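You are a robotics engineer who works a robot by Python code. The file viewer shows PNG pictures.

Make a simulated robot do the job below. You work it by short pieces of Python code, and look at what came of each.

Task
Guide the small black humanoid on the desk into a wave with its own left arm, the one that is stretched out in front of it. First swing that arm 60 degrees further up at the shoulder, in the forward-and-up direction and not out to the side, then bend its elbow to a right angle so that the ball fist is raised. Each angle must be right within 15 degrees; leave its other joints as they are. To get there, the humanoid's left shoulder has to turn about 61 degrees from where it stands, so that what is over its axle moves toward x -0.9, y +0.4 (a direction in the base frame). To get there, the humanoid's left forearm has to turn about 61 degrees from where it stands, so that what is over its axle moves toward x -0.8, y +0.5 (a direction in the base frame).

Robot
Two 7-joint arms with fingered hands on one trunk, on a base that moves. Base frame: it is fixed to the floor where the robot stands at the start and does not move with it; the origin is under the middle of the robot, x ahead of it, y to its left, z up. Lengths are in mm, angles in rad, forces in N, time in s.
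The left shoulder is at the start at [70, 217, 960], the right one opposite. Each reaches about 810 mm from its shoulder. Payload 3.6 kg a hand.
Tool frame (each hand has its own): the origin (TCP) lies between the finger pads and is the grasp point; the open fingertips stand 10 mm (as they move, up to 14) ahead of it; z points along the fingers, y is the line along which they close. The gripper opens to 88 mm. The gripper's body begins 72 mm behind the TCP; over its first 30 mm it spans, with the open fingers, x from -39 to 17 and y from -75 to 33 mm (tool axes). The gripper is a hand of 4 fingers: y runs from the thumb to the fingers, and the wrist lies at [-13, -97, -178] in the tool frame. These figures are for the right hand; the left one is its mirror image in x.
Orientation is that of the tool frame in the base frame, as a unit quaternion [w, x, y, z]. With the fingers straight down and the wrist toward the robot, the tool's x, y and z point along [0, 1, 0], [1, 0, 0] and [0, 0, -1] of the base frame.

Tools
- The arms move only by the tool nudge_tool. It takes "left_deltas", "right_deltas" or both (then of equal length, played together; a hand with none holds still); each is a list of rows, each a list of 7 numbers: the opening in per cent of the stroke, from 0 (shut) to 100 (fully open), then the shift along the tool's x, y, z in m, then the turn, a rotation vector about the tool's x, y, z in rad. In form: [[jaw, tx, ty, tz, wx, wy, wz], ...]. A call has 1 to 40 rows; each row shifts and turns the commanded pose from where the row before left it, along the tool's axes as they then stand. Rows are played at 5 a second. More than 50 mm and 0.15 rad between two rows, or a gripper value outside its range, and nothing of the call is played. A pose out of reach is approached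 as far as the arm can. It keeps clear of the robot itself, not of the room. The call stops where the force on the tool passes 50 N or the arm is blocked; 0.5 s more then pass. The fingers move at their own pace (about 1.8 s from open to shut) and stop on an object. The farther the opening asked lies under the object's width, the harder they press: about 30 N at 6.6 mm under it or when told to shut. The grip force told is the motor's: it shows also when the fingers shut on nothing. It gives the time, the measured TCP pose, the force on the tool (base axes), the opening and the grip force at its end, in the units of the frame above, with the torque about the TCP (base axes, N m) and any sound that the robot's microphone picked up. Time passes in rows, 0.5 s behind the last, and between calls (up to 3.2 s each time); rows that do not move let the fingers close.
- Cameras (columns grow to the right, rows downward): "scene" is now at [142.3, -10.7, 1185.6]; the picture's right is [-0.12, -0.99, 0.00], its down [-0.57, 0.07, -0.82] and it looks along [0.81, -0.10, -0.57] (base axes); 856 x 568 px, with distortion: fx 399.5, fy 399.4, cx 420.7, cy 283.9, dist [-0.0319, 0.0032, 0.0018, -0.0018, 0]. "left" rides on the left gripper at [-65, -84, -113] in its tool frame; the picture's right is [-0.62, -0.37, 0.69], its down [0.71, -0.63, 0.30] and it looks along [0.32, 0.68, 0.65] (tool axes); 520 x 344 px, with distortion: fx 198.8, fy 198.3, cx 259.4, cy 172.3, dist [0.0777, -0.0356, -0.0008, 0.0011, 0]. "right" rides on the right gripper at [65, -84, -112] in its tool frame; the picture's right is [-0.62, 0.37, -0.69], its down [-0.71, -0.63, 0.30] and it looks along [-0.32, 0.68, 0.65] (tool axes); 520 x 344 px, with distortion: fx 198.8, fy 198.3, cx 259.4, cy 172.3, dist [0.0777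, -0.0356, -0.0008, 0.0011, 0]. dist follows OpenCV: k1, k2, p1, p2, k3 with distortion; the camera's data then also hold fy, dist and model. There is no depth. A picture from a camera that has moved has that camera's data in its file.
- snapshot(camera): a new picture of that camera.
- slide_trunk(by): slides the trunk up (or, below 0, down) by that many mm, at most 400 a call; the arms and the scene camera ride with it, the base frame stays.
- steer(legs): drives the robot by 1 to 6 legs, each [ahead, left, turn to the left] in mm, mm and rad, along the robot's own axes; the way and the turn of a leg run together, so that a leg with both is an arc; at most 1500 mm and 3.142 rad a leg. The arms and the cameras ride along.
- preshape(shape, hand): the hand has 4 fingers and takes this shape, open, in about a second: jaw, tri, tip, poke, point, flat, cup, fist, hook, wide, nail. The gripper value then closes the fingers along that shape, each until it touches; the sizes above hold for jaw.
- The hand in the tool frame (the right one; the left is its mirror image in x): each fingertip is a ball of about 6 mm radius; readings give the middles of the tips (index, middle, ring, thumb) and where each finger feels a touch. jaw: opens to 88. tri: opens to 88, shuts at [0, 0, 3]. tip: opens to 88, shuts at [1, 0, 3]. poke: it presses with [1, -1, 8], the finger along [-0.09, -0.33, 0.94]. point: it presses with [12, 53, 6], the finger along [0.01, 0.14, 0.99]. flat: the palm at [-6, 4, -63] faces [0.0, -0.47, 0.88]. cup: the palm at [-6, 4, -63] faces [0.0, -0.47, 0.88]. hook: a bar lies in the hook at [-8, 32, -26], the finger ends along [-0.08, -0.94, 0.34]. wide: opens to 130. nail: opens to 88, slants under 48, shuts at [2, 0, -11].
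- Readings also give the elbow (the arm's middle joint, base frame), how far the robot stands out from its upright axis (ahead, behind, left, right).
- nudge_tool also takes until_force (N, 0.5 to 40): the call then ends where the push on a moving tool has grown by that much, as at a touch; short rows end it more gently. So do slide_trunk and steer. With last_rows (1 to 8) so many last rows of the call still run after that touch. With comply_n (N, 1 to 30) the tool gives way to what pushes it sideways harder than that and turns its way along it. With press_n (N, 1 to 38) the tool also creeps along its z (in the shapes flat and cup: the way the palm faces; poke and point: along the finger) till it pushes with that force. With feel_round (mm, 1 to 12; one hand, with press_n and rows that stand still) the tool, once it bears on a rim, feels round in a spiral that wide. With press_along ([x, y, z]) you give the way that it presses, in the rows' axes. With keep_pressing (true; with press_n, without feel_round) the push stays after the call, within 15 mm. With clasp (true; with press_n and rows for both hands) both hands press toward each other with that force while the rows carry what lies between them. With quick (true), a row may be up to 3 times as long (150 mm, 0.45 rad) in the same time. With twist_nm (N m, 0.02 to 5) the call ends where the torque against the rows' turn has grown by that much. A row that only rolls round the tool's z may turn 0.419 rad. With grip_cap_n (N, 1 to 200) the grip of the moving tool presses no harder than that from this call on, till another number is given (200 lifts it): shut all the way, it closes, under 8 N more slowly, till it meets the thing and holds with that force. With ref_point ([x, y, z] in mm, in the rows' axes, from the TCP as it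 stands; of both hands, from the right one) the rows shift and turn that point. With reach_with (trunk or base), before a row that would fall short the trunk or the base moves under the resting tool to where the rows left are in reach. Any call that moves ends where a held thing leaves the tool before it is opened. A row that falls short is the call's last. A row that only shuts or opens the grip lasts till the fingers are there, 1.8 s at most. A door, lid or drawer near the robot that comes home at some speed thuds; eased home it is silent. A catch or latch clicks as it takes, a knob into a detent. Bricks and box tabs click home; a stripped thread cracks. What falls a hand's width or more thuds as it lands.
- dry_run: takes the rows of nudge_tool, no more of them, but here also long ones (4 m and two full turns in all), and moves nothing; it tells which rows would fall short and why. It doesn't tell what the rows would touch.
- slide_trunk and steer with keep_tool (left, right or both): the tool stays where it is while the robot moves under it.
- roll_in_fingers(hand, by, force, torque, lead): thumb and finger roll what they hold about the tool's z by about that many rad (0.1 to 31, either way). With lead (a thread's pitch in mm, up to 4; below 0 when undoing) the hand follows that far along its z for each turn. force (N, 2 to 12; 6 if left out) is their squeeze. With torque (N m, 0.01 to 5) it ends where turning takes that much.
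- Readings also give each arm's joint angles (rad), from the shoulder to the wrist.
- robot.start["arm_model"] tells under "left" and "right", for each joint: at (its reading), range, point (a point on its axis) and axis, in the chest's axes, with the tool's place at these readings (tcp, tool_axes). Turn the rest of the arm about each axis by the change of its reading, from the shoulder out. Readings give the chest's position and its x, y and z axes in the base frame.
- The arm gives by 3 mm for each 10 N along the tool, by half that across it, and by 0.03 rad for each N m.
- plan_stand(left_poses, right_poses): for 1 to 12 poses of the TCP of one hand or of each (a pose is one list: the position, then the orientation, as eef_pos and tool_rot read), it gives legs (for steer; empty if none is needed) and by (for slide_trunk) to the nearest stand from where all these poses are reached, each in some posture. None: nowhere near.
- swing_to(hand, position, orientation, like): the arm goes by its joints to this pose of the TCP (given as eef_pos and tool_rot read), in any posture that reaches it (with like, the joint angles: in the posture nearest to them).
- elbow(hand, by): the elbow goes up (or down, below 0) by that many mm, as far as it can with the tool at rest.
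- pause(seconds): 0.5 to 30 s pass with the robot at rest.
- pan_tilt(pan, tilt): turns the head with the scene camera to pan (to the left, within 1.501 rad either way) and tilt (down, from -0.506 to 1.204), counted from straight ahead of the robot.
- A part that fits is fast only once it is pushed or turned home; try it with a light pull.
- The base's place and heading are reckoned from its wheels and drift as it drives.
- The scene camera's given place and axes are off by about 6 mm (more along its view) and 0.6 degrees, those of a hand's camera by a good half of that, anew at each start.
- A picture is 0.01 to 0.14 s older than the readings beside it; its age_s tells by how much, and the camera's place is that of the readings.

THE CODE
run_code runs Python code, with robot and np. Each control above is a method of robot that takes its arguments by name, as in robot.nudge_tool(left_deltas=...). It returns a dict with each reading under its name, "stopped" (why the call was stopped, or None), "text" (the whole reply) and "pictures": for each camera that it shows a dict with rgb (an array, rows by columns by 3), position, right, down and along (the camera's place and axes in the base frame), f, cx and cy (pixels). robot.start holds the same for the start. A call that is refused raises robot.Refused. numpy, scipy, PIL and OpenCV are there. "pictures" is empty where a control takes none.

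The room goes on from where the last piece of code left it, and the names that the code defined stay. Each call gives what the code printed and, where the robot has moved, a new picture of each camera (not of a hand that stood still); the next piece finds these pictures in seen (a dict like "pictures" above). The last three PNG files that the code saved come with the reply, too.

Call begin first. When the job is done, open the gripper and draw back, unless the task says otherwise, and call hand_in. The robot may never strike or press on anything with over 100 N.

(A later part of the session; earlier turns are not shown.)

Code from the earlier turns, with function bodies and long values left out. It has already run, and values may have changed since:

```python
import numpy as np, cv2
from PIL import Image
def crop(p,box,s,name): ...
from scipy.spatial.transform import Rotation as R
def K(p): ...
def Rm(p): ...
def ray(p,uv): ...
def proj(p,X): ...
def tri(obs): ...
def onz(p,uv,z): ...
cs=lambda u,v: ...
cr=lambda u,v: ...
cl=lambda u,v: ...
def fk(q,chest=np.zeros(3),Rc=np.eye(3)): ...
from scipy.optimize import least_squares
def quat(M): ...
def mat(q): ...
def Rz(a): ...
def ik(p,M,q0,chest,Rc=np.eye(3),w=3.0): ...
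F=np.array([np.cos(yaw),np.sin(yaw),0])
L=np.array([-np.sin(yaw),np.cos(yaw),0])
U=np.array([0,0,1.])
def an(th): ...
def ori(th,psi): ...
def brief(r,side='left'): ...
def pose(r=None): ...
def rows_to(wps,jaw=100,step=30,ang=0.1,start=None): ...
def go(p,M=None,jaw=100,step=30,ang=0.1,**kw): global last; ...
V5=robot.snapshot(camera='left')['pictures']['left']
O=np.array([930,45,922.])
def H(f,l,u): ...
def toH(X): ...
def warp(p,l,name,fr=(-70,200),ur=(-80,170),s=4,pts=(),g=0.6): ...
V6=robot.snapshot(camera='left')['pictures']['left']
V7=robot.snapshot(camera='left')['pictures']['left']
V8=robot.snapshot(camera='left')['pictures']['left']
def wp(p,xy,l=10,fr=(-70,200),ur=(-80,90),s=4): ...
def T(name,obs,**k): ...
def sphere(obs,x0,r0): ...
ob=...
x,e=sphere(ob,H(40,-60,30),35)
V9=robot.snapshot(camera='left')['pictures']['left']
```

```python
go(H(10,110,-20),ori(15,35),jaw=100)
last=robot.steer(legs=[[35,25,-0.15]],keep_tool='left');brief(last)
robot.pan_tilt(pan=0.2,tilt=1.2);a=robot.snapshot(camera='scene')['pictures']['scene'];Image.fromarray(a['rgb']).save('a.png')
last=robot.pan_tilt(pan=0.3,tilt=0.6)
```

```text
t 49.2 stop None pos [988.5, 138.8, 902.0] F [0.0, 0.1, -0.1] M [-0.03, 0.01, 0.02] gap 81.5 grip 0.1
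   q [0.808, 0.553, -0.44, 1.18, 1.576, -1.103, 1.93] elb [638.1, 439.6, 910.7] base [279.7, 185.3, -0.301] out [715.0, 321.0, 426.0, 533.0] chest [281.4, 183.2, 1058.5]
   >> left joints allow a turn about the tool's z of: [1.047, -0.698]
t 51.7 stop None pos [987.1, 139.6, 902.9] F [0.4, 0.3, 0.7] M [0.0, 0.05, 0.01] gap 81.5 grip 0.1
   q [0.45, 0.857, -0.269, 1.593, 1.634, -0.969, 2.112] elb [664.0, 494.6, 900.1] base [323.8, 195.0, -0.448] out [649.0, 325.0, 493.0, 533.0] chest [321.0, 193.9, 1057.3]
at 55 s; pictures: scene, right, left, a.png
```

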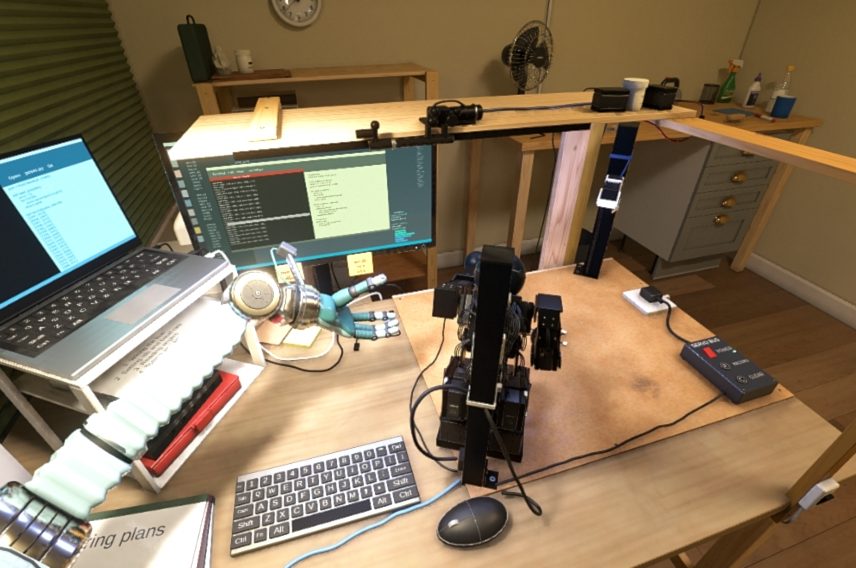

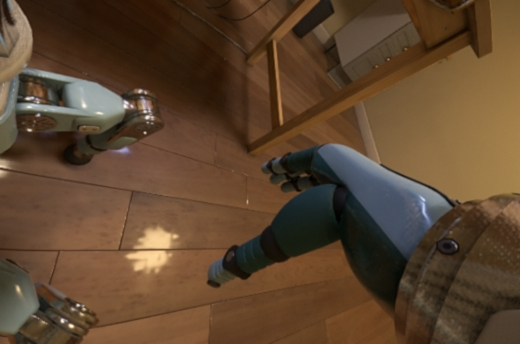

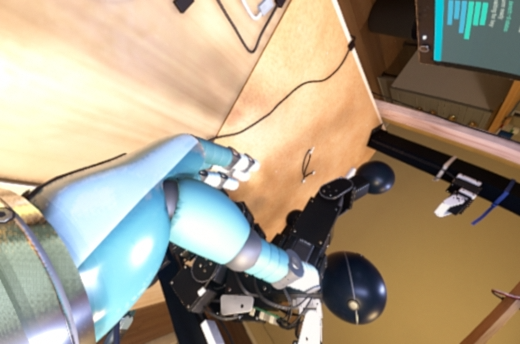

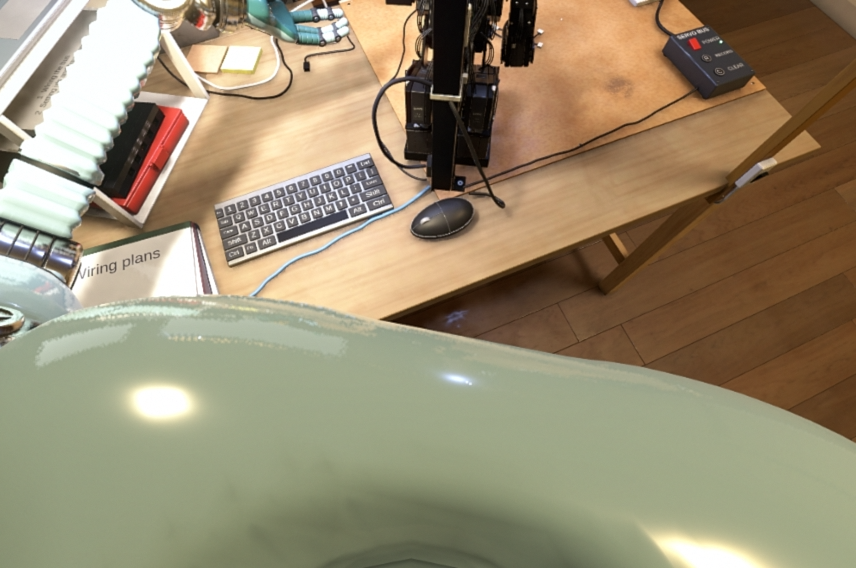

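```python
def snap(): return robot.snapshot(camera='left')['pictures']['left']
G=seen['left']
go(H(0,100,25),ori(30,25),jaw=5);last=robot.pause(seconds=1.2);W1=snap()
go(H(20,100,-75),ori(25,30),jaw=5);last=robot.pause(seconds=0.5);W2=snap()
go(H(70,95,-30),ori(25,20),jaw=5);last=robot.pause(seconds=0.5);W3=snap()
for w,n in zip((W1,W2,W3),'abc'): print(toH(w['position']));warp(w,10,n+'.png',ur=(-80,90))
```

```text
t 58.2 stop None pos [976.3, 135.2, 946.8] F [-0.5, 0.4, -0.8] M [-0.01, -0.02, -0.03] gap 24.6 grip 0.1
   q [0.475, 0.813, -0.197, 1.583, 1.731, -1.014, 1.768] elb [667.5, 488.2, 896.8] base [323.8, 195.0, -0.448] out [640.0, 325.0, 485.0, 533.0] chest [321.3, 194.0, 1057.3]
   >> left joints allow a turn about the tool's z of: [2.793, -1.571]
t 60.6 stop None pos [992.6, 126.8, 847.9] F [0.2, 0.4, 0.0] M [-0.01, 0.01, -0.01] gap 3.4 grip 0.0
   q [0.414, 0.698, -0.25, 1.417, 1.689, -0.922, 1.676] elb [656.0, 468.4, 868.2] base [323.8, 195.0, -0.448] out [653.0, 325.0, 461.0, 533.0] chest [321.3, 194.0, 1057.3]
   >> left joints allow a turn about the tool's z of: [2.269, -1.047]
t 62.1 stop None pos [1034.9, 95.4, 889.7] F [-0.1, 0.1, -0.5] M [-0.02, 0.01, 0.02] gap 3.4 grip 0.1
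   q [0.81, 0.583, -0.368, 1.035, 1.667, -1.171, 1.531] elb [713.8, 404.8, 914.1] base [323.8, 195.0, -0.448] out [705.0, 325.0, 446.0, 533.0] chest [321.5, 193.6, 1057.3]
   >> left joints allow a turn about the tool's z of: [1.92, -0.524]
[-30.949 229.908 103.8  ]
[-14.356 229.721   3.1  ]
[ 56.513 220.151  55.3  ]
at 63 s; pictures: scene, left, a.png, b.png, c.png
```

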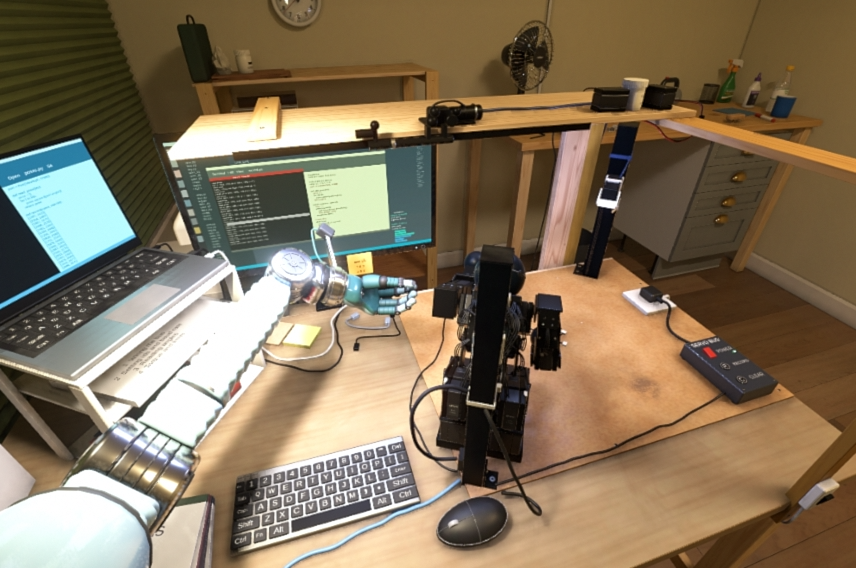

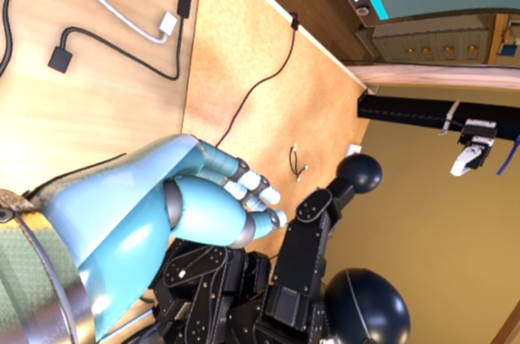

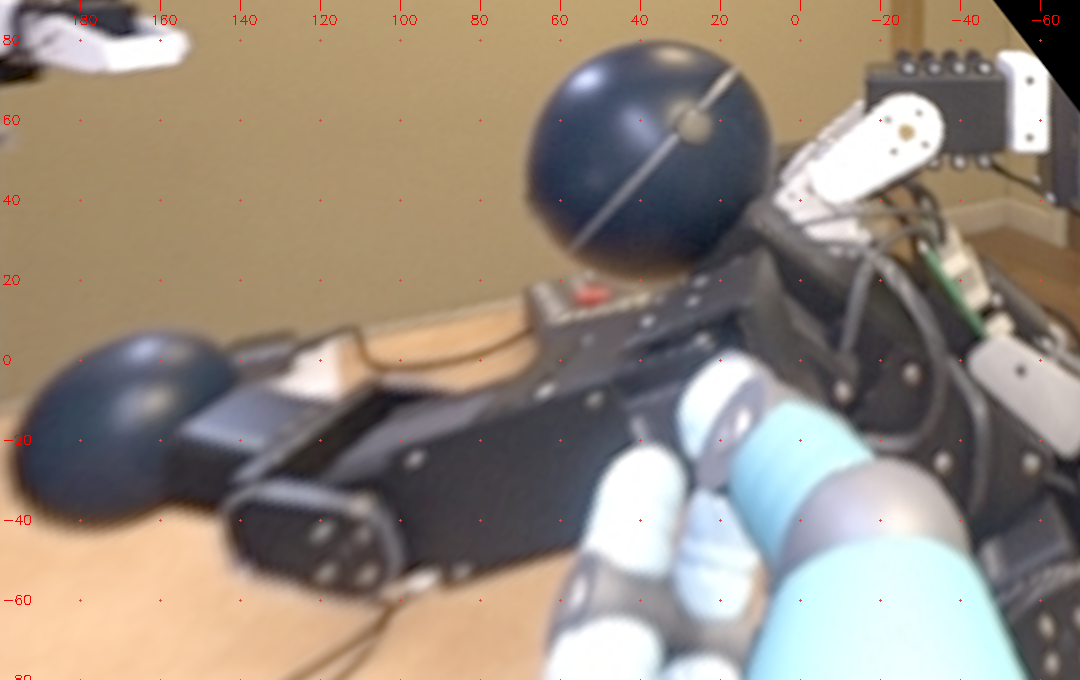

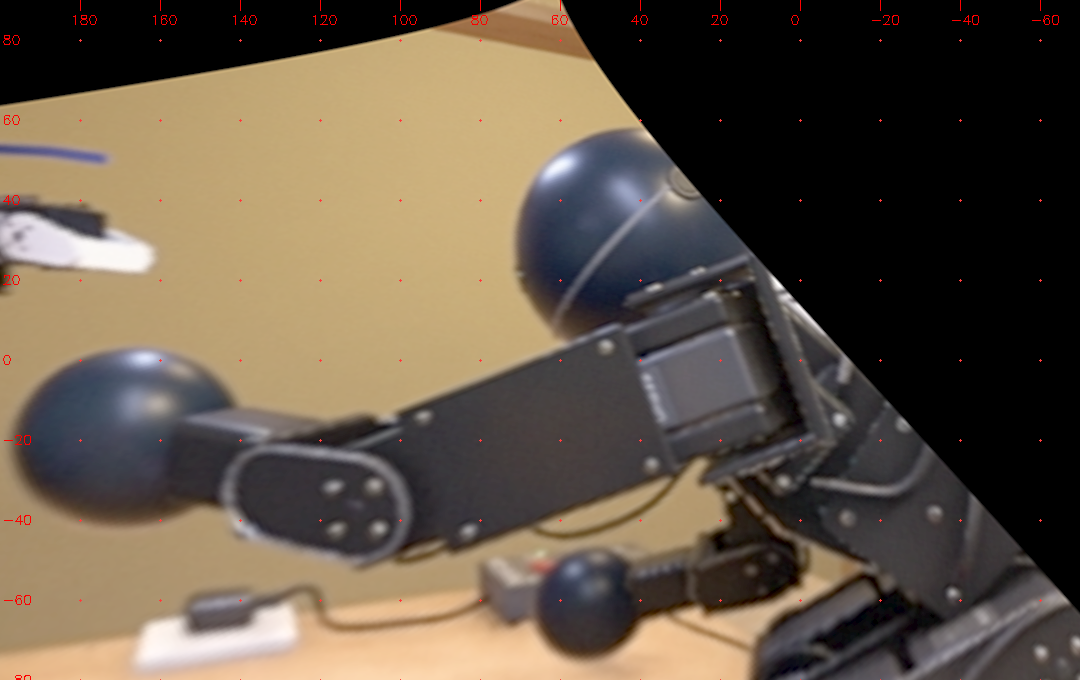

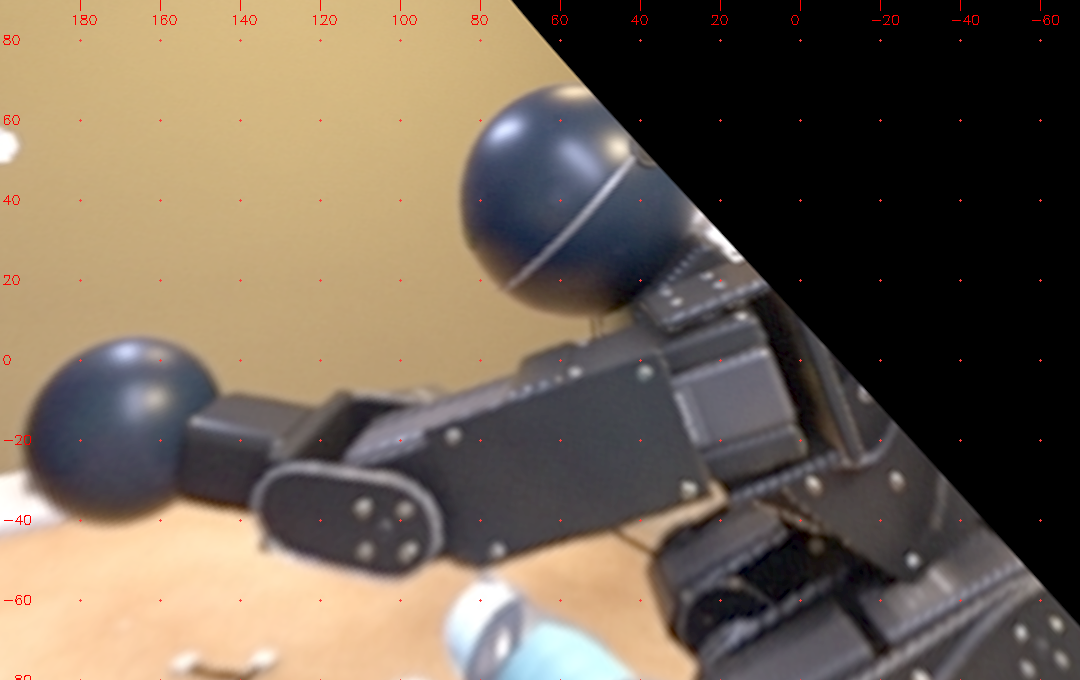

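```python
E0=T('elbow',[(W1,(345,552)),(W2,(355,507)),(W3,(385,529))])
A0=T('A',[(W1,(414,459)),(W2,(423,417)),(W3,(453,435))])
B0=T('B',[(W1,(462,573)),(W2,(469,530)),(W3,(498,550))])
C0=T('C',[(W1,(594,400)),(W2,(606,347)),(W3,(645,372))])
D0=T('D',[(W2,(652,465)),(W3,(689,489))])
ob=[wp(W1,xy) for xy in [(12,455),(90,522),(165,330),(70,365),(235,360)]]+[wp(W2,xy) for xy in [(16,440),(125,524),(135,348),(50,378),(228,395)]]+[wp(W3,xy) for xy in [(26,440),(110,521),(135,337),(55,372),(48,495),(215,385)]]
x,e=sphere(ob,H(160,0,-20),20);print('fist',x,toH(x[:3]),e);FI0=x[:3]
ob=[wp(W1,xy) for xy in [(527,170),(660,40),(772,150),(630,277),(560,80)]]+[wp(W2,xy) for xy in [(516,250),(630,129),(555,328),(550,163)]]+[wp(W3,xy) for xy in [(461,205),(565,85),(580,314),(495,115)]]
x,e=sphere(ob,H(40,-60,30),35);print('head',x,toH(x[:3]),e);HD0=x[:3]
T('brk top rear corner',[(W1,(765,247)),(W2,(750,256))]);T('brk bottom rear',[(W2,(815,440)),(W3,(845,455))])
T('brk top front',[(W2,(630,300)),(W3,(668,328))])
T('torso screw',[(W1,(942,461)),(W2,(848,517)),(W3,(813,485))])
m=(toH(A0)+toH(B0)-toH(C0)-toH(D0))/2;print(m,np.degrees(np.arctan2(m[2],m[0])))
m=toH(FI0)-toH(E0);print(m,np.degrees(np.arctan2(m[2],m[0])))
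```

```text
elbow [1032.631   28.537  889.469] H [ 98.919  31.925 -32.531] [[0.1, 0.3], [0.4, -0.0], [-0.3, -0.3]]
A [1018.854   34.467  909.88 ] H [ 83.951  30.954 -12.12 ] [[0.1, 0.3], [0.6, 0.2], [-0.6, -0.6]]
B [1009.489   38.856  883.972] H [ 73.614  30.613 -38.028] [[0.3, 0.1], [0.2, 0.1], [-0.5, -0.3]]
C [983.133  58.533 925.712] H [41.197 36.18   3.712] [[-0.1, 0.4], [0.8, 0.2], [-0.4, -0.8]]
D [973.076  60.765 899.237] H [ 31.224  33.603 -22.763] [[0.2, 0.5], [-0.1, -0.5]]
fist [1084.558  -30.432  902.821   22.09 ] [171.958   2.958 -19.179] 0.6879417172928939
head [955.162 -29.826 957.838  37.268] [ 56.39  -55.247  35.838] 0.8252528621288846
brk top rear corner [942.111  43.393 948.38 ] H [11.521  4.066 26.38 ] [[0.9, -1.3], [-1.3, 1.9]]
brk bottom rear [938.262  72.281 904.467] H [ -5.023  28.059 -17.533] [[0.4, 1.1], [-0.2, -1.0]]
brk top front [978.053  60.248 935.675] H [35.893 35.402 13.675] [[0.1, 0.1], [-0.0, -0.1]]
torso screw [893.105  20.526 870.927] H [-21.763 -38.557 -51.073] [[7.2, -8.2], [-7.2, 6.9], [-2.3, 3.9]]
[ 42.572  -4.108 -15.549] -20.06421940839196
[ 73.039 -28.967  13.352] 10.359409161611937
at 63 s; pictures: none, as the robot has not moved
```

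```python
for w,n in zip((V6,W2,W3),'abc'): warp(w,-10,n+'.png',fr=(-90,120),ur=(-160,10))
```

```text
at 63 s; pictures: a.png, b.png, c.png
```

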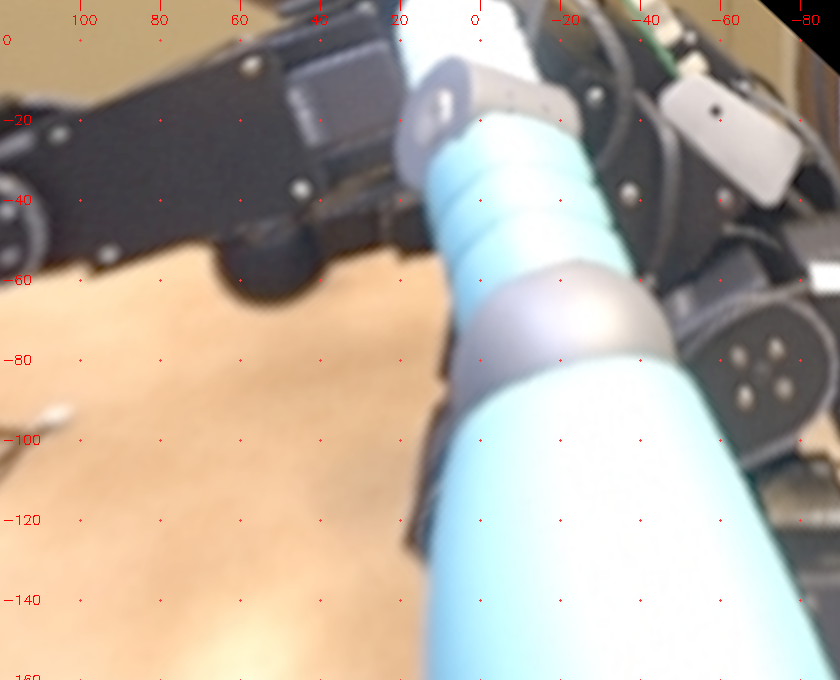

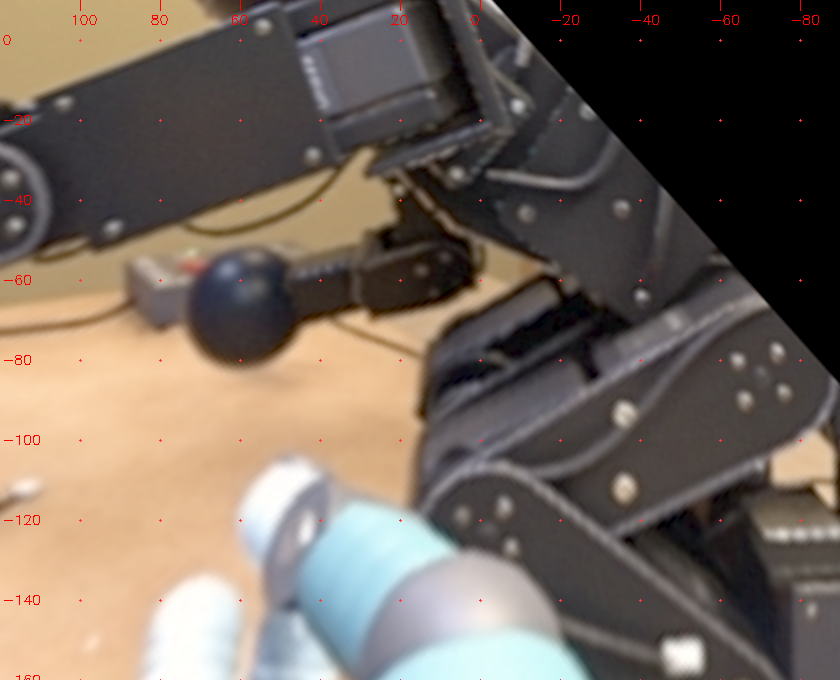

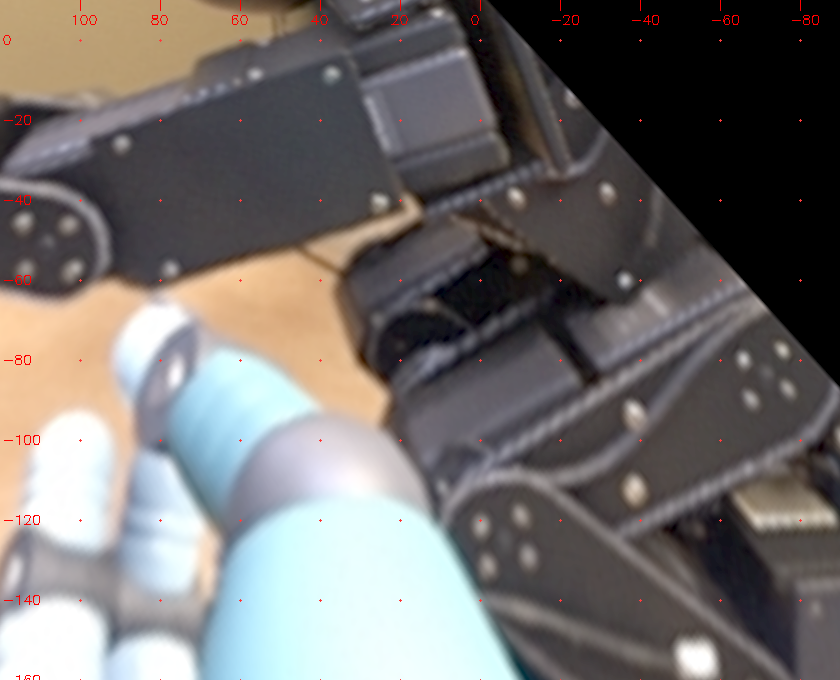

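```python
SX=np.array([14,-1.5])
TIP=np.array([-4.4,49.2,2.1])
def armpt(th,a,n,l,c=None):
    c=SX if c is None else c
    A,N=an(th);return H(c[0],l,c[1])+a*A+n*N
def tippose(th,a,n,l,thh,psi=35):
    M=ori(thh,psi);return armpt(th,a,n,l)-M@TIP,M
chest=np.array(last['chest position']);Rc=np.array(last['chest axes']).T
q=np.array(last['left_joint angles'])
for th,thh in [(-20,0),(0,12),(20,28),(40,45)]:
    p,M=tippose(th,62,-25,12,thh);q,e=ik(p,M,q,chest,Rc,1);pts=fk(q,chest,Rc)[2]
    print(th,p,q,round(e,1),'elb',pts[3].round(),'wr',pts[5].round(),'cam',(p+M@[-65,-84,-113]).round())
p,M=tippose(-20,62,-34,75,0)
go(p,M,jaw=100);last=robot.pause(seconds=1.5)
warp(snap(),10,'a.png',ur=(-100,70))
```

```text
-20 [987.565  28.235 925.002] [ 0.843  0.58  -0.492  1.395  1.368 -1.209  2.49 ] 0.0 elb [716. 401. 917.] wr [ 950.  203. 1022.] cam [1036.  149. 1009.]
0 [989.494  27.252 942.625] [ 0.767  0.596 -0.447  1.479  1.344 -1.055  2.375] 0.0 elb [707. 410. 905.] wr [ 937.  210. 1014.] cam [1023.  156. 1022.]
20 [982.723  30.702 959.396] [ 0.636  0.603 -0.378  1.583  1.345 -0.842  2.172] 0.0 elb [688. 423. 885.] wr [917. 220. 992.] cam [ 997.  169. 1028.]
40 [970.166  37.101 972.591] [ 0.499  0.556 -0.287  1.642  1.444 -0.651  1.819] 0.0 elb [665. 424. 860.] wr [901. 228. 962.] cam [ 969.  183. 1024.]
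t 64.2 stop None pos [1013.5, 87.1, 916.6] F [-0.3, -0.9, -0.3] M [-0.01, 0.01, 0.01] gap 79.6 grip 0.1
   q [0.836, 0.707, -0.494, 1.335, 1.524, -1.21, 2.36] elb [716.6, 433.1, 930.3] base [323.8, 195.0, -0.448] out [684.0, 325.0, 461.0, 534.0] chest [321.4, 194.0, 1056.1]
   >> left joints allow a turn about the tool's z of: [3.316, -1.047]
at 66 s; pictures: scene, left, a.png
```

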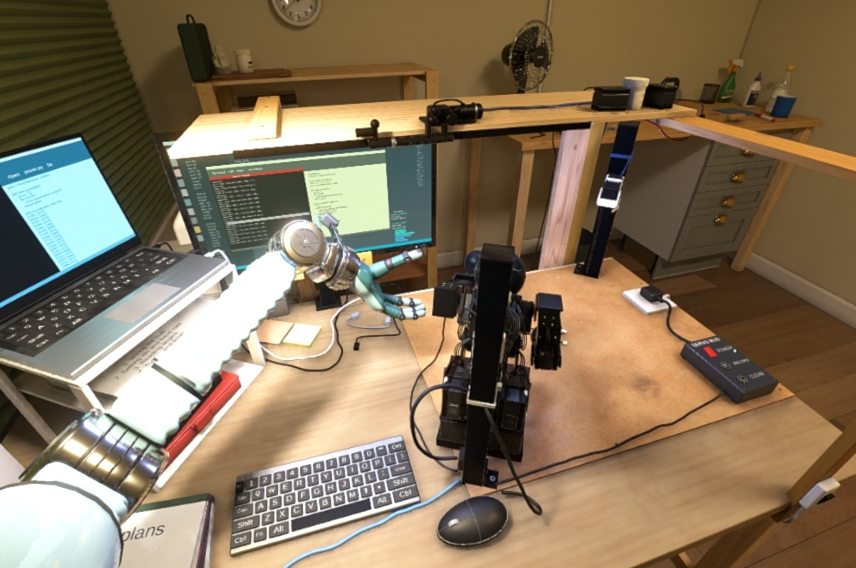

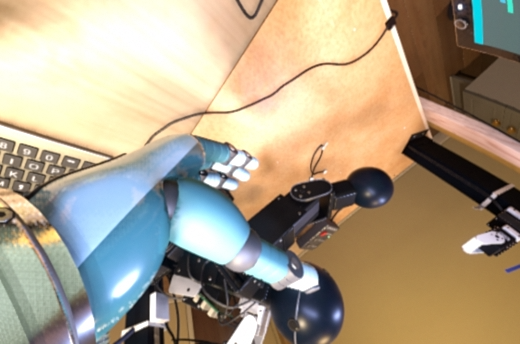

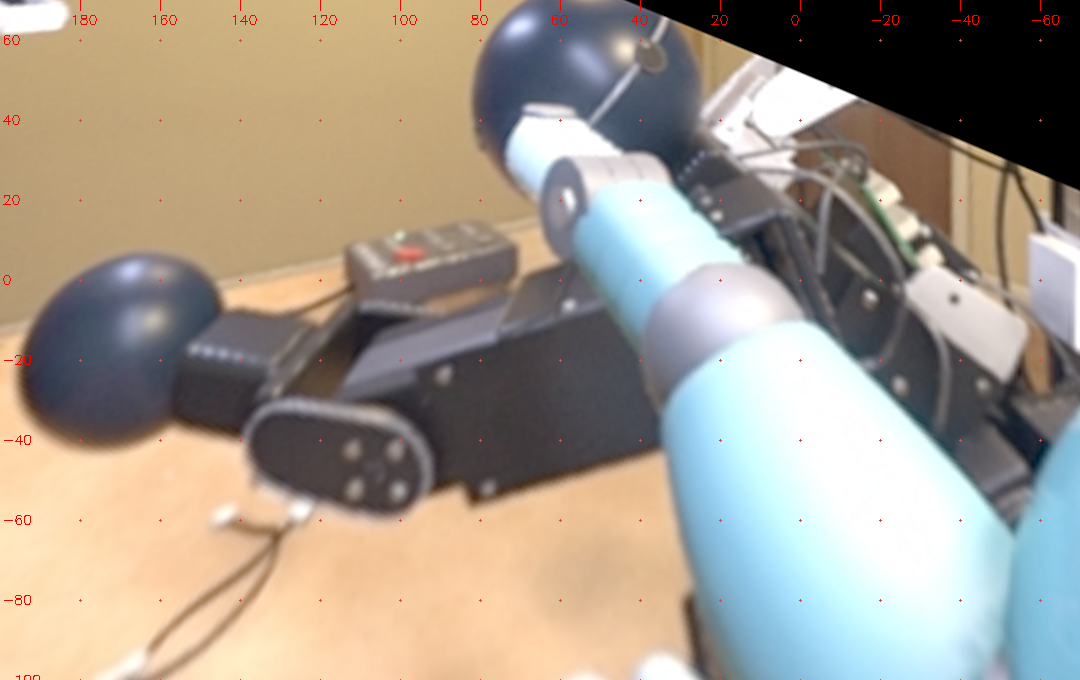

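```python
p,M=tippose(-20,62,-34,13,0)
go(p,M,jaw=100,step=5,until_force=3)
def tipH(r=None):
    r=r or last;p,M=pose(r);return toH(p+np.array(r['left_fingertips'])@M.T)
print(tipH())
warp(snap(),10,'a.png',ur=(-100,70))
```

```text
t 70.7 stop None pos [983.9, 29.6, 916.4] F [-0.5, -0.9, -0.2] M [0.01, 0.0, 0.01] gap 79.7 grip 0.1
   q [0.845, 0.628, -0.555, 1.414, 1.419, -1.152, 2.498] elb [715.3, 415.1, 921.5] base [323.8, 195.0, -0.448] out [682.0, 325.0, 443.0, 534.0] chest [321.6, 193.9, 1056.1]
   >> left joints allow a turn about the tool's z of: [3.665, -1.396]
[[ 60.886  11.645 -55.302]
 [ 49.391   1.386 -55.772]
 [ 36.729  -2.849 -55.562]
 [ 55.955  10.598  45.201]]
at 71 s; pictures: scene, left, a.png
```

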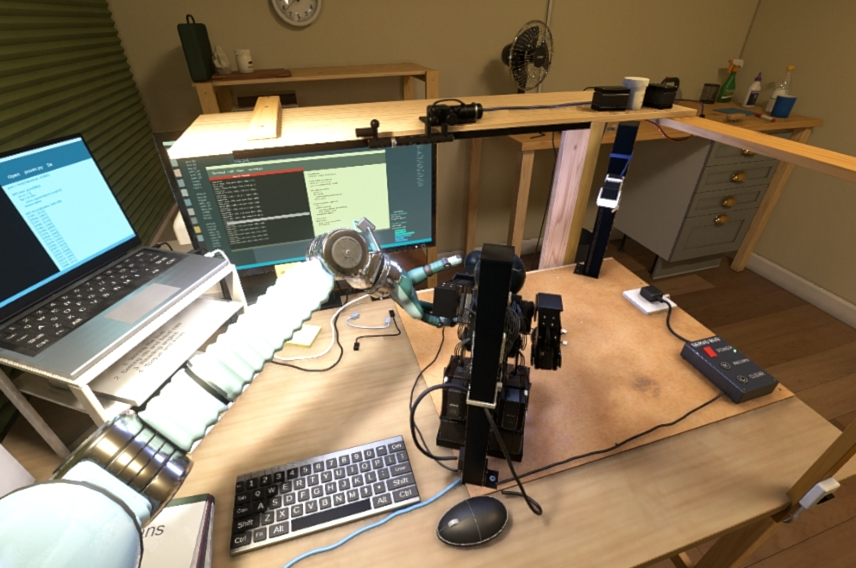

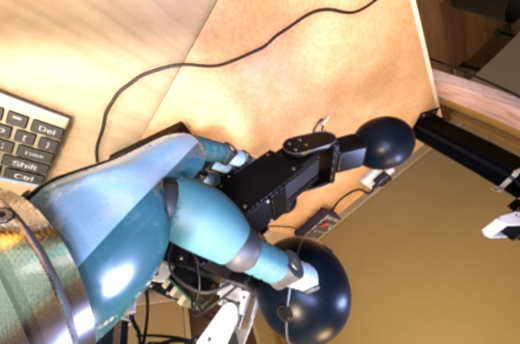

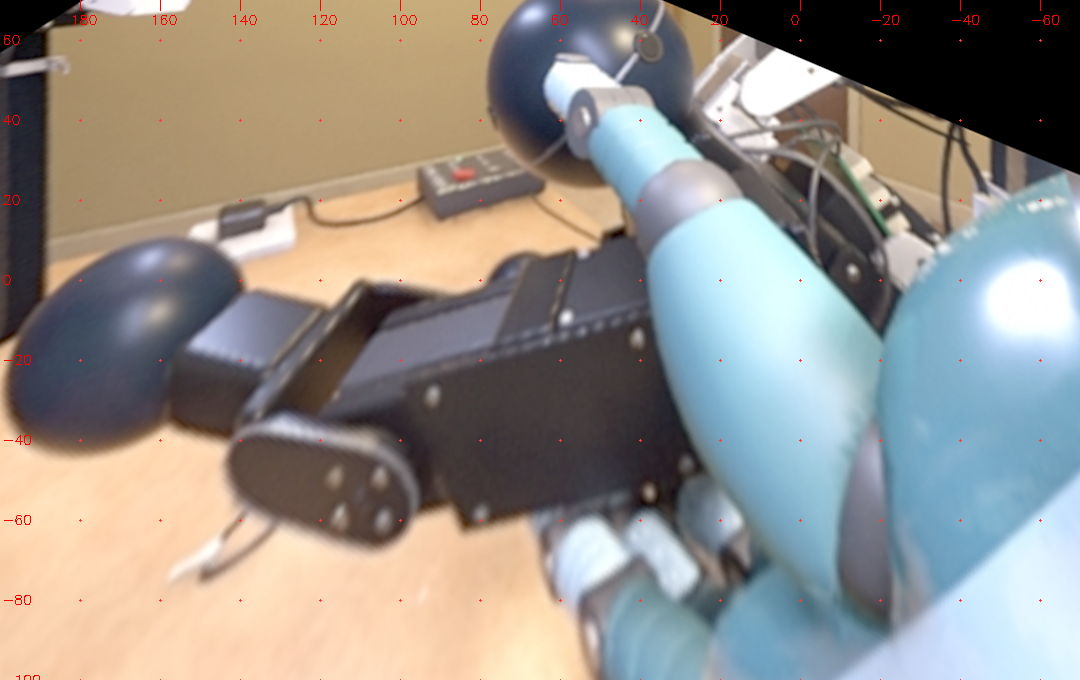

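```python
def thh(th): return np.interp(th,[-20,0,20,40,50],[0,12,28,45,55])
def path(wps,jaw=100,step=4,ang=0.04,**kw):
    global last
    last=robot.nudge_tool(left_deltas=rows_to(wps,jaw,step,ang),**kw);brief(last)
    print('   F in H',(np.array(last['left_force'])@np.array([F,L,U]).T).round(1),'tips',tipH().round(1).tolist())
path([tippose(th,63,-25,13,thh(th)) for th in (-20,-16,-12,-8)],until_force=20)
X1=snap();warp(X1,32,'a.png',ur=(-70,100))
```

```text
t 75.0 stop None pos [991.9, 28.6, 932.7] F [-1.0, 2.0, -5.4] M [0.0, 0.06, 0.02] gap 79.3 grip 0.1
   q [0.831, 0.632, -0.532, 1.442, 1.398, -1.082, 2.435] elb [716.5, 417.8, 918.6] base [323.8, 194.9, -0.448] out [695.0, 325.0, 445.0, 533.0] chest [321.4, 193.3, 1057.4]
   >> left_touch: [[-6.5, 43.1, -11.2], -, [24.6, 35.8, -39.2], -]
   >> left joints allow a turn about the tool's z of: [3.491, -1.396]
   F in H [-1.8  1.3 -5.4] tips [[74.2, 14.9, -37.1], [62.9, 4.6, -39.9], [50.3, 0.3, -41.2], [57.5, 12.9, 61.3]]
at 75 s; pictures: scene, left, a.png
```

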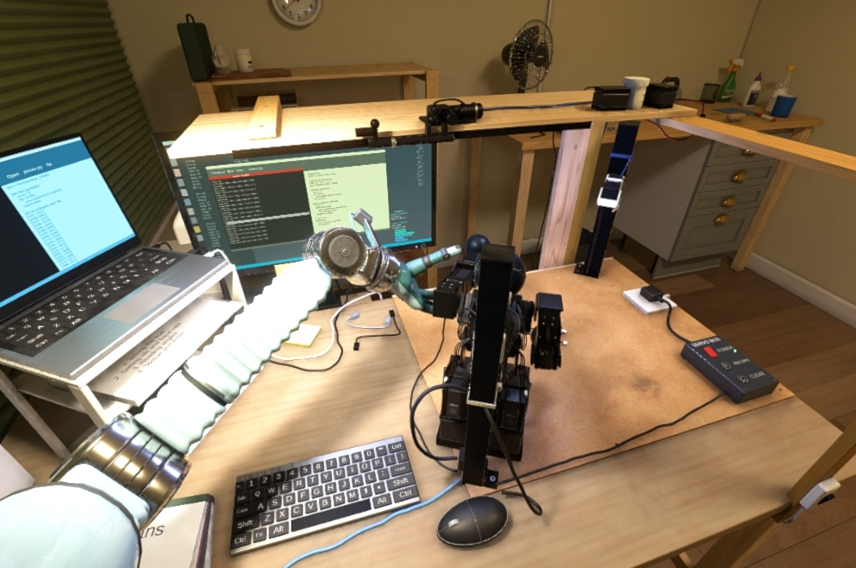

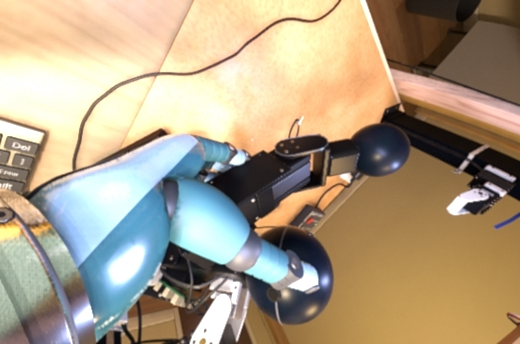

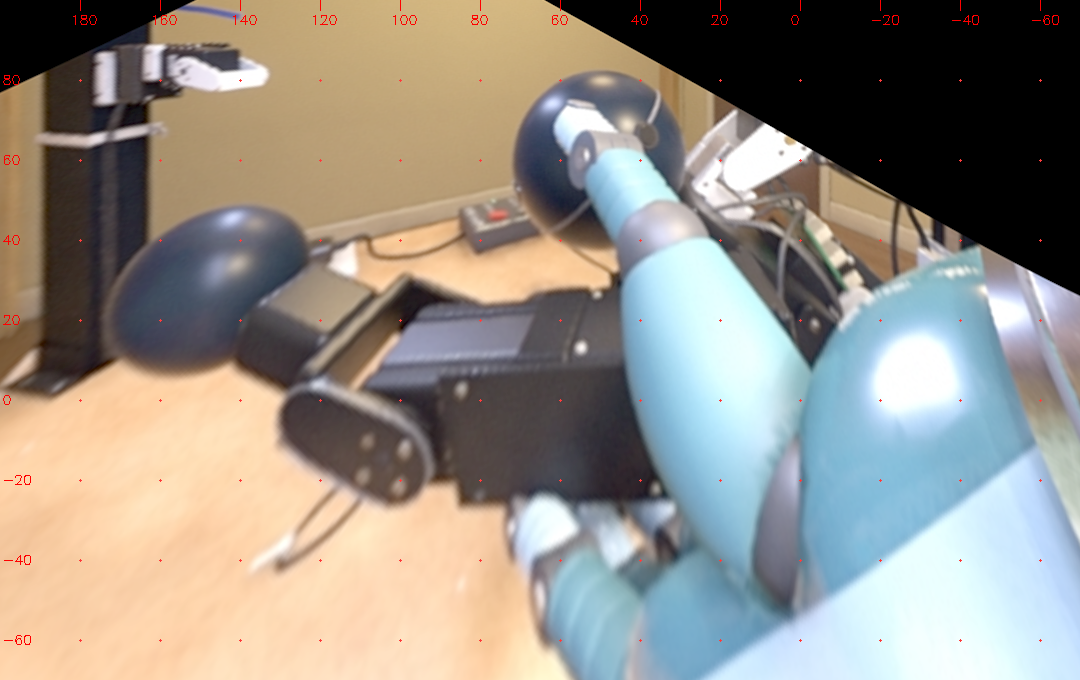

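```python
path([tippose(-7,63,-26,16,15,28)]+[tippose(th,63,-26,16,th+22,26) for th in (-2,3,8,13,18)],until_force=15)
X2=snap();warp(X2,32,'a.png',ur=(-50,130))
```

```text
t 81.5 stop None pos [977.9, 36.8, 951.2] F [0.9, 0.7, -6.9] M [-0.01, 0.13, 0.02] gap 79.5 grip 0.0
   q [0.611, 0.609, -0.367, 1.513, 1.569, -0.801, 1.71] elb [684.5, 428.4, 880.0] base [323.8, 195.0, -0.448] out [702.0, 325.0, 440.0, 532.0] chest [323.3, 194.8, 1058.5]
   >> left_touch: [[-5.5, 38.6, -8.9], -, -, -]
   >> left joints allow a turn about the tool's z of: [2.269, -1.396]
   F in H [ 0.5  1.  -6.9] tips [[78.7, 12.6, 0.5], [73.4, 6.3, -13.7], [63.2, 4.1, -22.0], [14.3, 13.9, 68.6]]
at 82 s; pictures: scene, left, a.png
```

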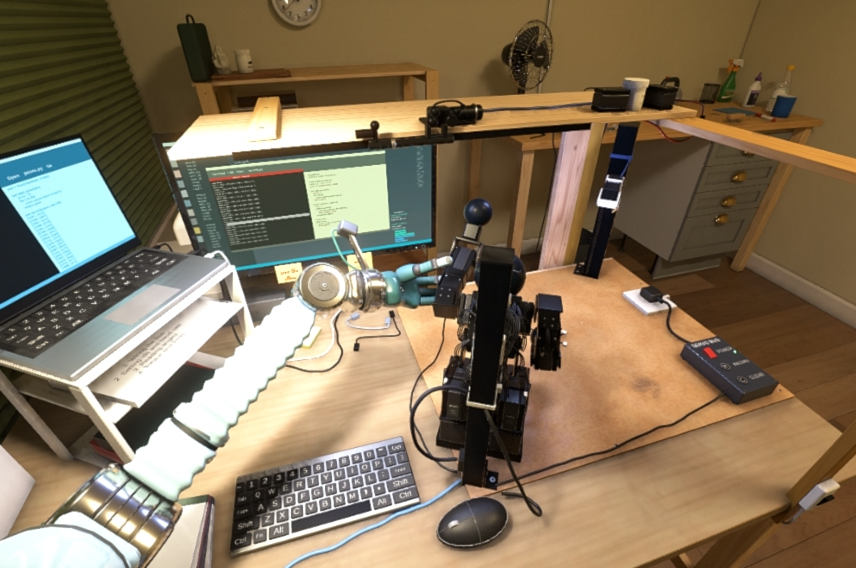

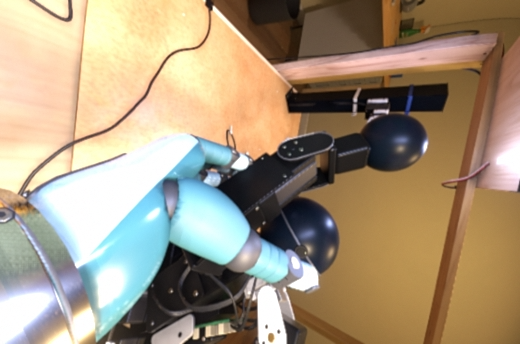

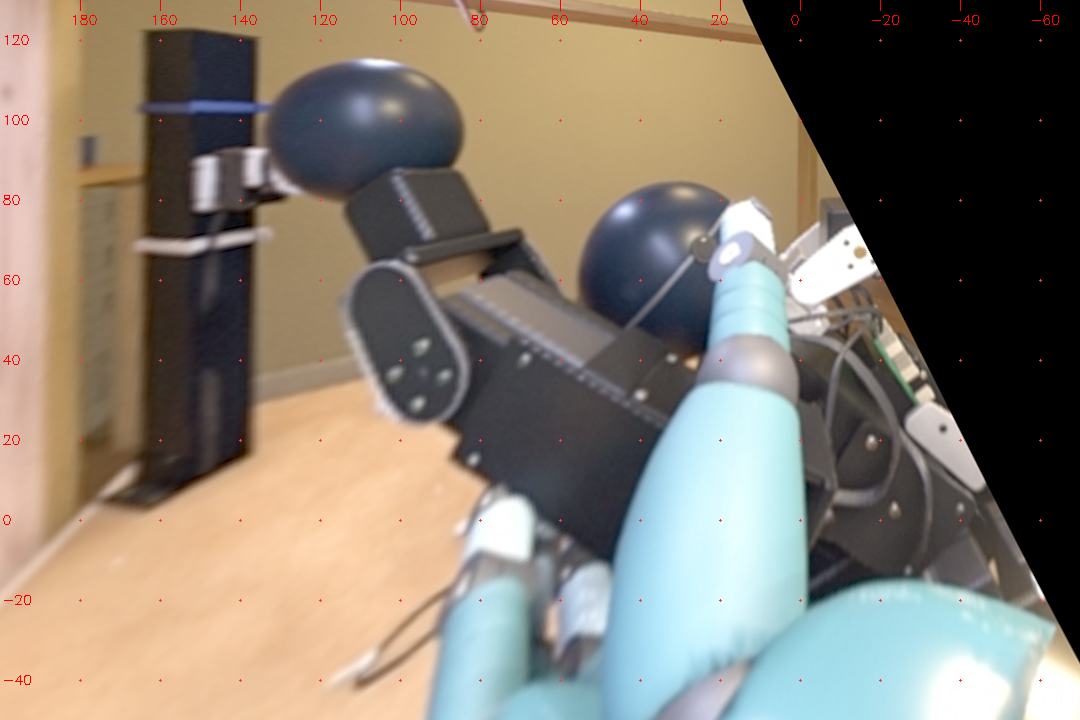

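```python
p0,M0=pose();print(toH(p0),toH(tippose(18,63,-26,16,40,26)[0]),last['left_fingertips'])
SX=np.array([17.5,-2.3])
def rot_about(p,M,c,deg,axis=None):
    ax=-L if axis is None else axis
    Rr=R.from_rotvec(ax*np.radians(deg)).as_matrix();return c+Rr@(p-c),Rr@M
C=H(SX[0],0,SX[1])
path([rot_about(p0,M0,C,d) for d in (4,8,11)],until_force=15)
X3=snap();warp(X3,32,'a.png',ur=(-30,160))
```

```text
[46.402 14.44  29.2  ] [46.591 15.959 27.796] [[-4.7, 42.7, 4.4], [9.9, 50.2, 4.3], [22.7, 50.0, 0.5], [-0.6, -50.8, 0.8]]
t 85.1 stop None pos [972.5, 38.7, 956.4] F [1.5, 0.5, -5.9] M [0.02, 0.15, 0.01] gap 79.5 grip 0.1
   q [0.529, 0.552, -0.29, 1.527, 1.649, -0.724, 1.438] elb [667.7, 420.6, 864.9] base [323.8, 194.9, -0.448] out [700.0, 325.0, 426.0, 532.0] chest [323.3, 194.8, 1058.5]
   >> left_touch: [[-6.5, 37.1, -8.5], -, -, -]
   >> left joints allow a turn about the tool's z of: [1.222, -1.396]
   F in H [ 1.1  1.1 -5.9] tips [[77.6, 12.5, 12.8], [75.5, 5.5, -2.5], [67.1, 3.3, -12.6], [1.7, 13.1, 66.9]]
at 85 s; pictures: scene, left, a.png
```

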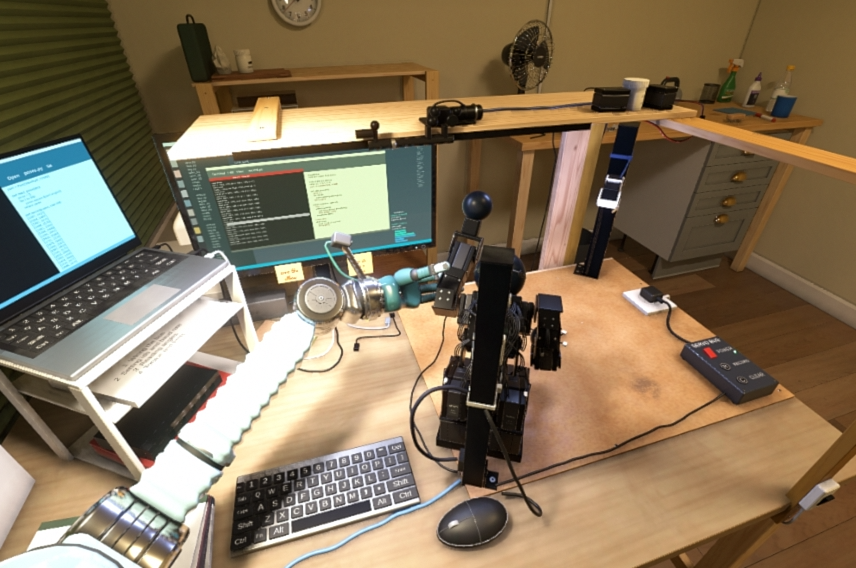

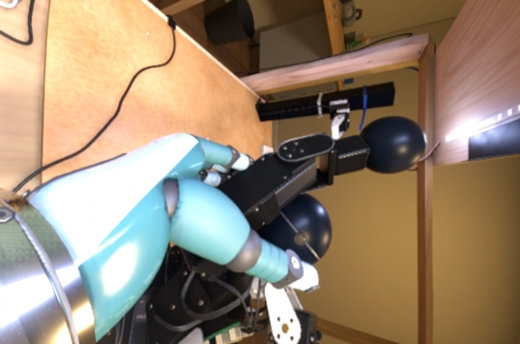

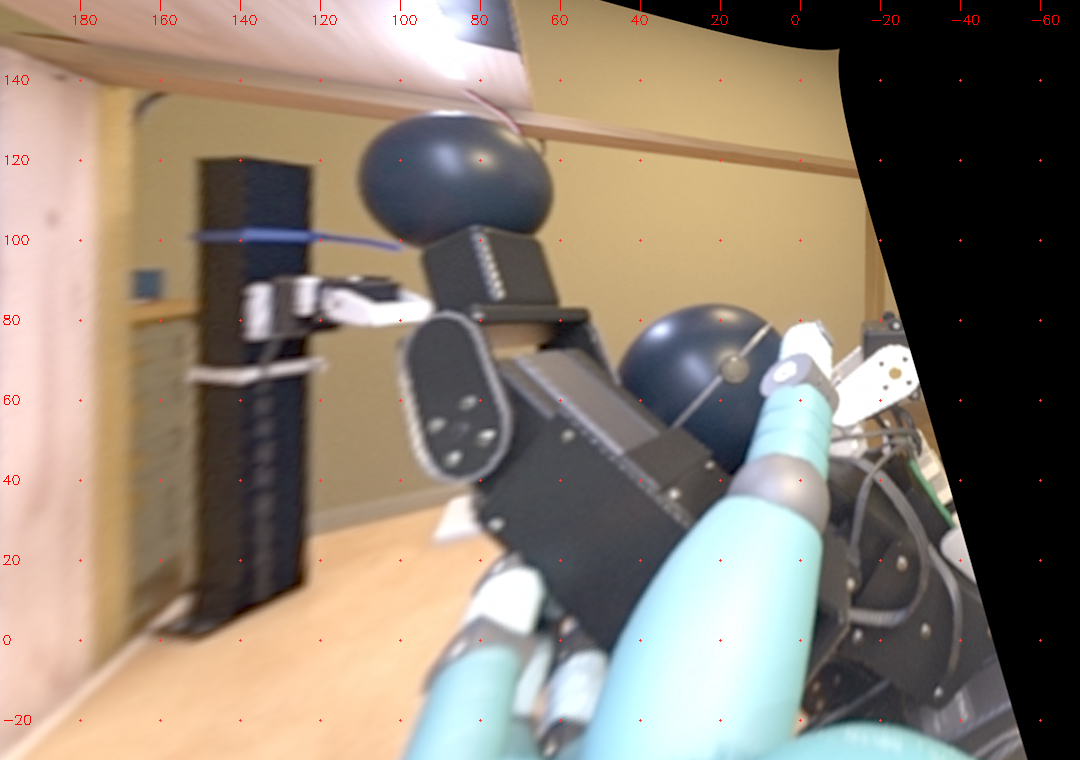

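```python
p0,M0=pose()
p1,M1=rot_about(p0,M0,C,-9)
path([(p1,M1)],step=5);p1,M1=pose()
path([(p1+75*L,M1)],step=10,until_force=4)
go(H(0,100,20),ori(45,25),jaw=5);last=robot.pause(seconds=1.2);Y1=snap()
go(H(70,100,0),ori(45,20),jaw=5);last=robot.pause(seconds=0.5);Y2=snap()
go(H(50,100,70),ori(50,20),jaw=5);last=robot.pause(seconds=0.5);Y3=snap()
for w,n in zip((Y1,Y2,Y3),'abc'): print(toH(w['position']));warp(w,20,n+'.png',fr=(-50,170),ur=(-40,180))
```

```text
t 88.4 stop None pos [975.3, 38.5, 954.7] F [-0.8, -0.2, 0.4] M [-0.03, -0.03, -0.02] gap 79.6 grip 0.0
   q [0.59, 0.597, -0.347, 1.518, 1.583, -0.78, 1.655] elb [679.8, 426.9, 878.3] base [323.8, 194.9, -0.448] out [698.0, 325.0, 437.0, 532.0] chest [321.4, 193.8, 1059.2]
   >> left joints allow a turn about the tool's z of: [2.269, -1.396]
   F in H [-0.6 -0.5  0.4] tips [[73.9, 12.9, 9.2], [72.2, 6.5, -8.9], [62.4, 4.3, -17.7], [9.5, 14.3, 70.6]]
t 91.9 stop None pos [1010.9, 104.4, 954.4] F [-0.9, -0.9, 0.1] M [-0.01, -0.01, 0.01] gap 82.0 grip 0.0
   q [0.583, 0.651, -0.223, 1.401, 1.731, -0.916, 1.485] elb [682.2, 441.7, 886.9] base [323.8, 194.9, -0.448] out [708.0, 325.0, 450.0, 532.0] chest [321.5, 193.7, 1059.1]
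   >> left joints allow a turn about the tool's z of: [2.094, -1.222]
   F in H [-0.4 -1.2  0.1] tips [[81.7, 89.4, -0.4], [74.1, 81.4, -9.2], [64.3, 79.2, -18.0], [11.3, 89.2, 70.3]]
t 92.8 stop None pos [976.0, 134.7, 942.7] F [0.2, 0.2, 0.2] M [0.0, -0.01, -0.01] gap 47.5 grip 0.0
   q [0.377, 0.737, -0.124, 1.578, 1.812, -0.888, 1.435] elb [654.9, 478.4, 875.6] base [323.9, 194.9, -0.448] out [652.0, 325.0, 469.0, 533.0] chest [322.4, 192.8, 1058.4]
   >> left joints allow a turn about the tool's z of: [2.443, -1.571]
t 95.1 stop None pos [1038.5, 102.5, 921.1] F [-0.7, 0.0, 0.9] M [-0.06, -0.02, 0.0] gap 4.6 grip 0.0
   q [0.73, 0.569, -0.264, 1.098, 1.778, -1.042, 1.199] elb [706.3, 410.9, 900.3] base [323.8, 195.0, -0.448] out [712.0, 325.0, 453.0, 533.0] chest [322.3, 192.9, 1058.4]
   >> left joints allow a turn about the tool's z of: [1.571, -0.698]
t 96.7 stop None pos [1019.0, 111.5, 992.2] F [0.7, 0.9, 1.0] M [0.02, 0.0, -0.01] gap 4.6 grip 0.0
   q [0.7, 0.642, -0.213, 1.314, 1.768, -1.018, 1.319] elb [699.5, 431.7, 906.4] base [323.8, 194.9, -0.448] out [692.0, 325.0, 455.0, 533.0] chest [322.1, 193.2, 1058.4]
   >> left joints allow a turn about the tool's z of: [1.92, -1.047]
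[-50.081 228.689  89.   ]
[ 28.072 225.749  76.4  ]
[  0.343 225.763 142.5  ]
at 97 s; pictures: scene, left, a.png, b.png, c.png
```

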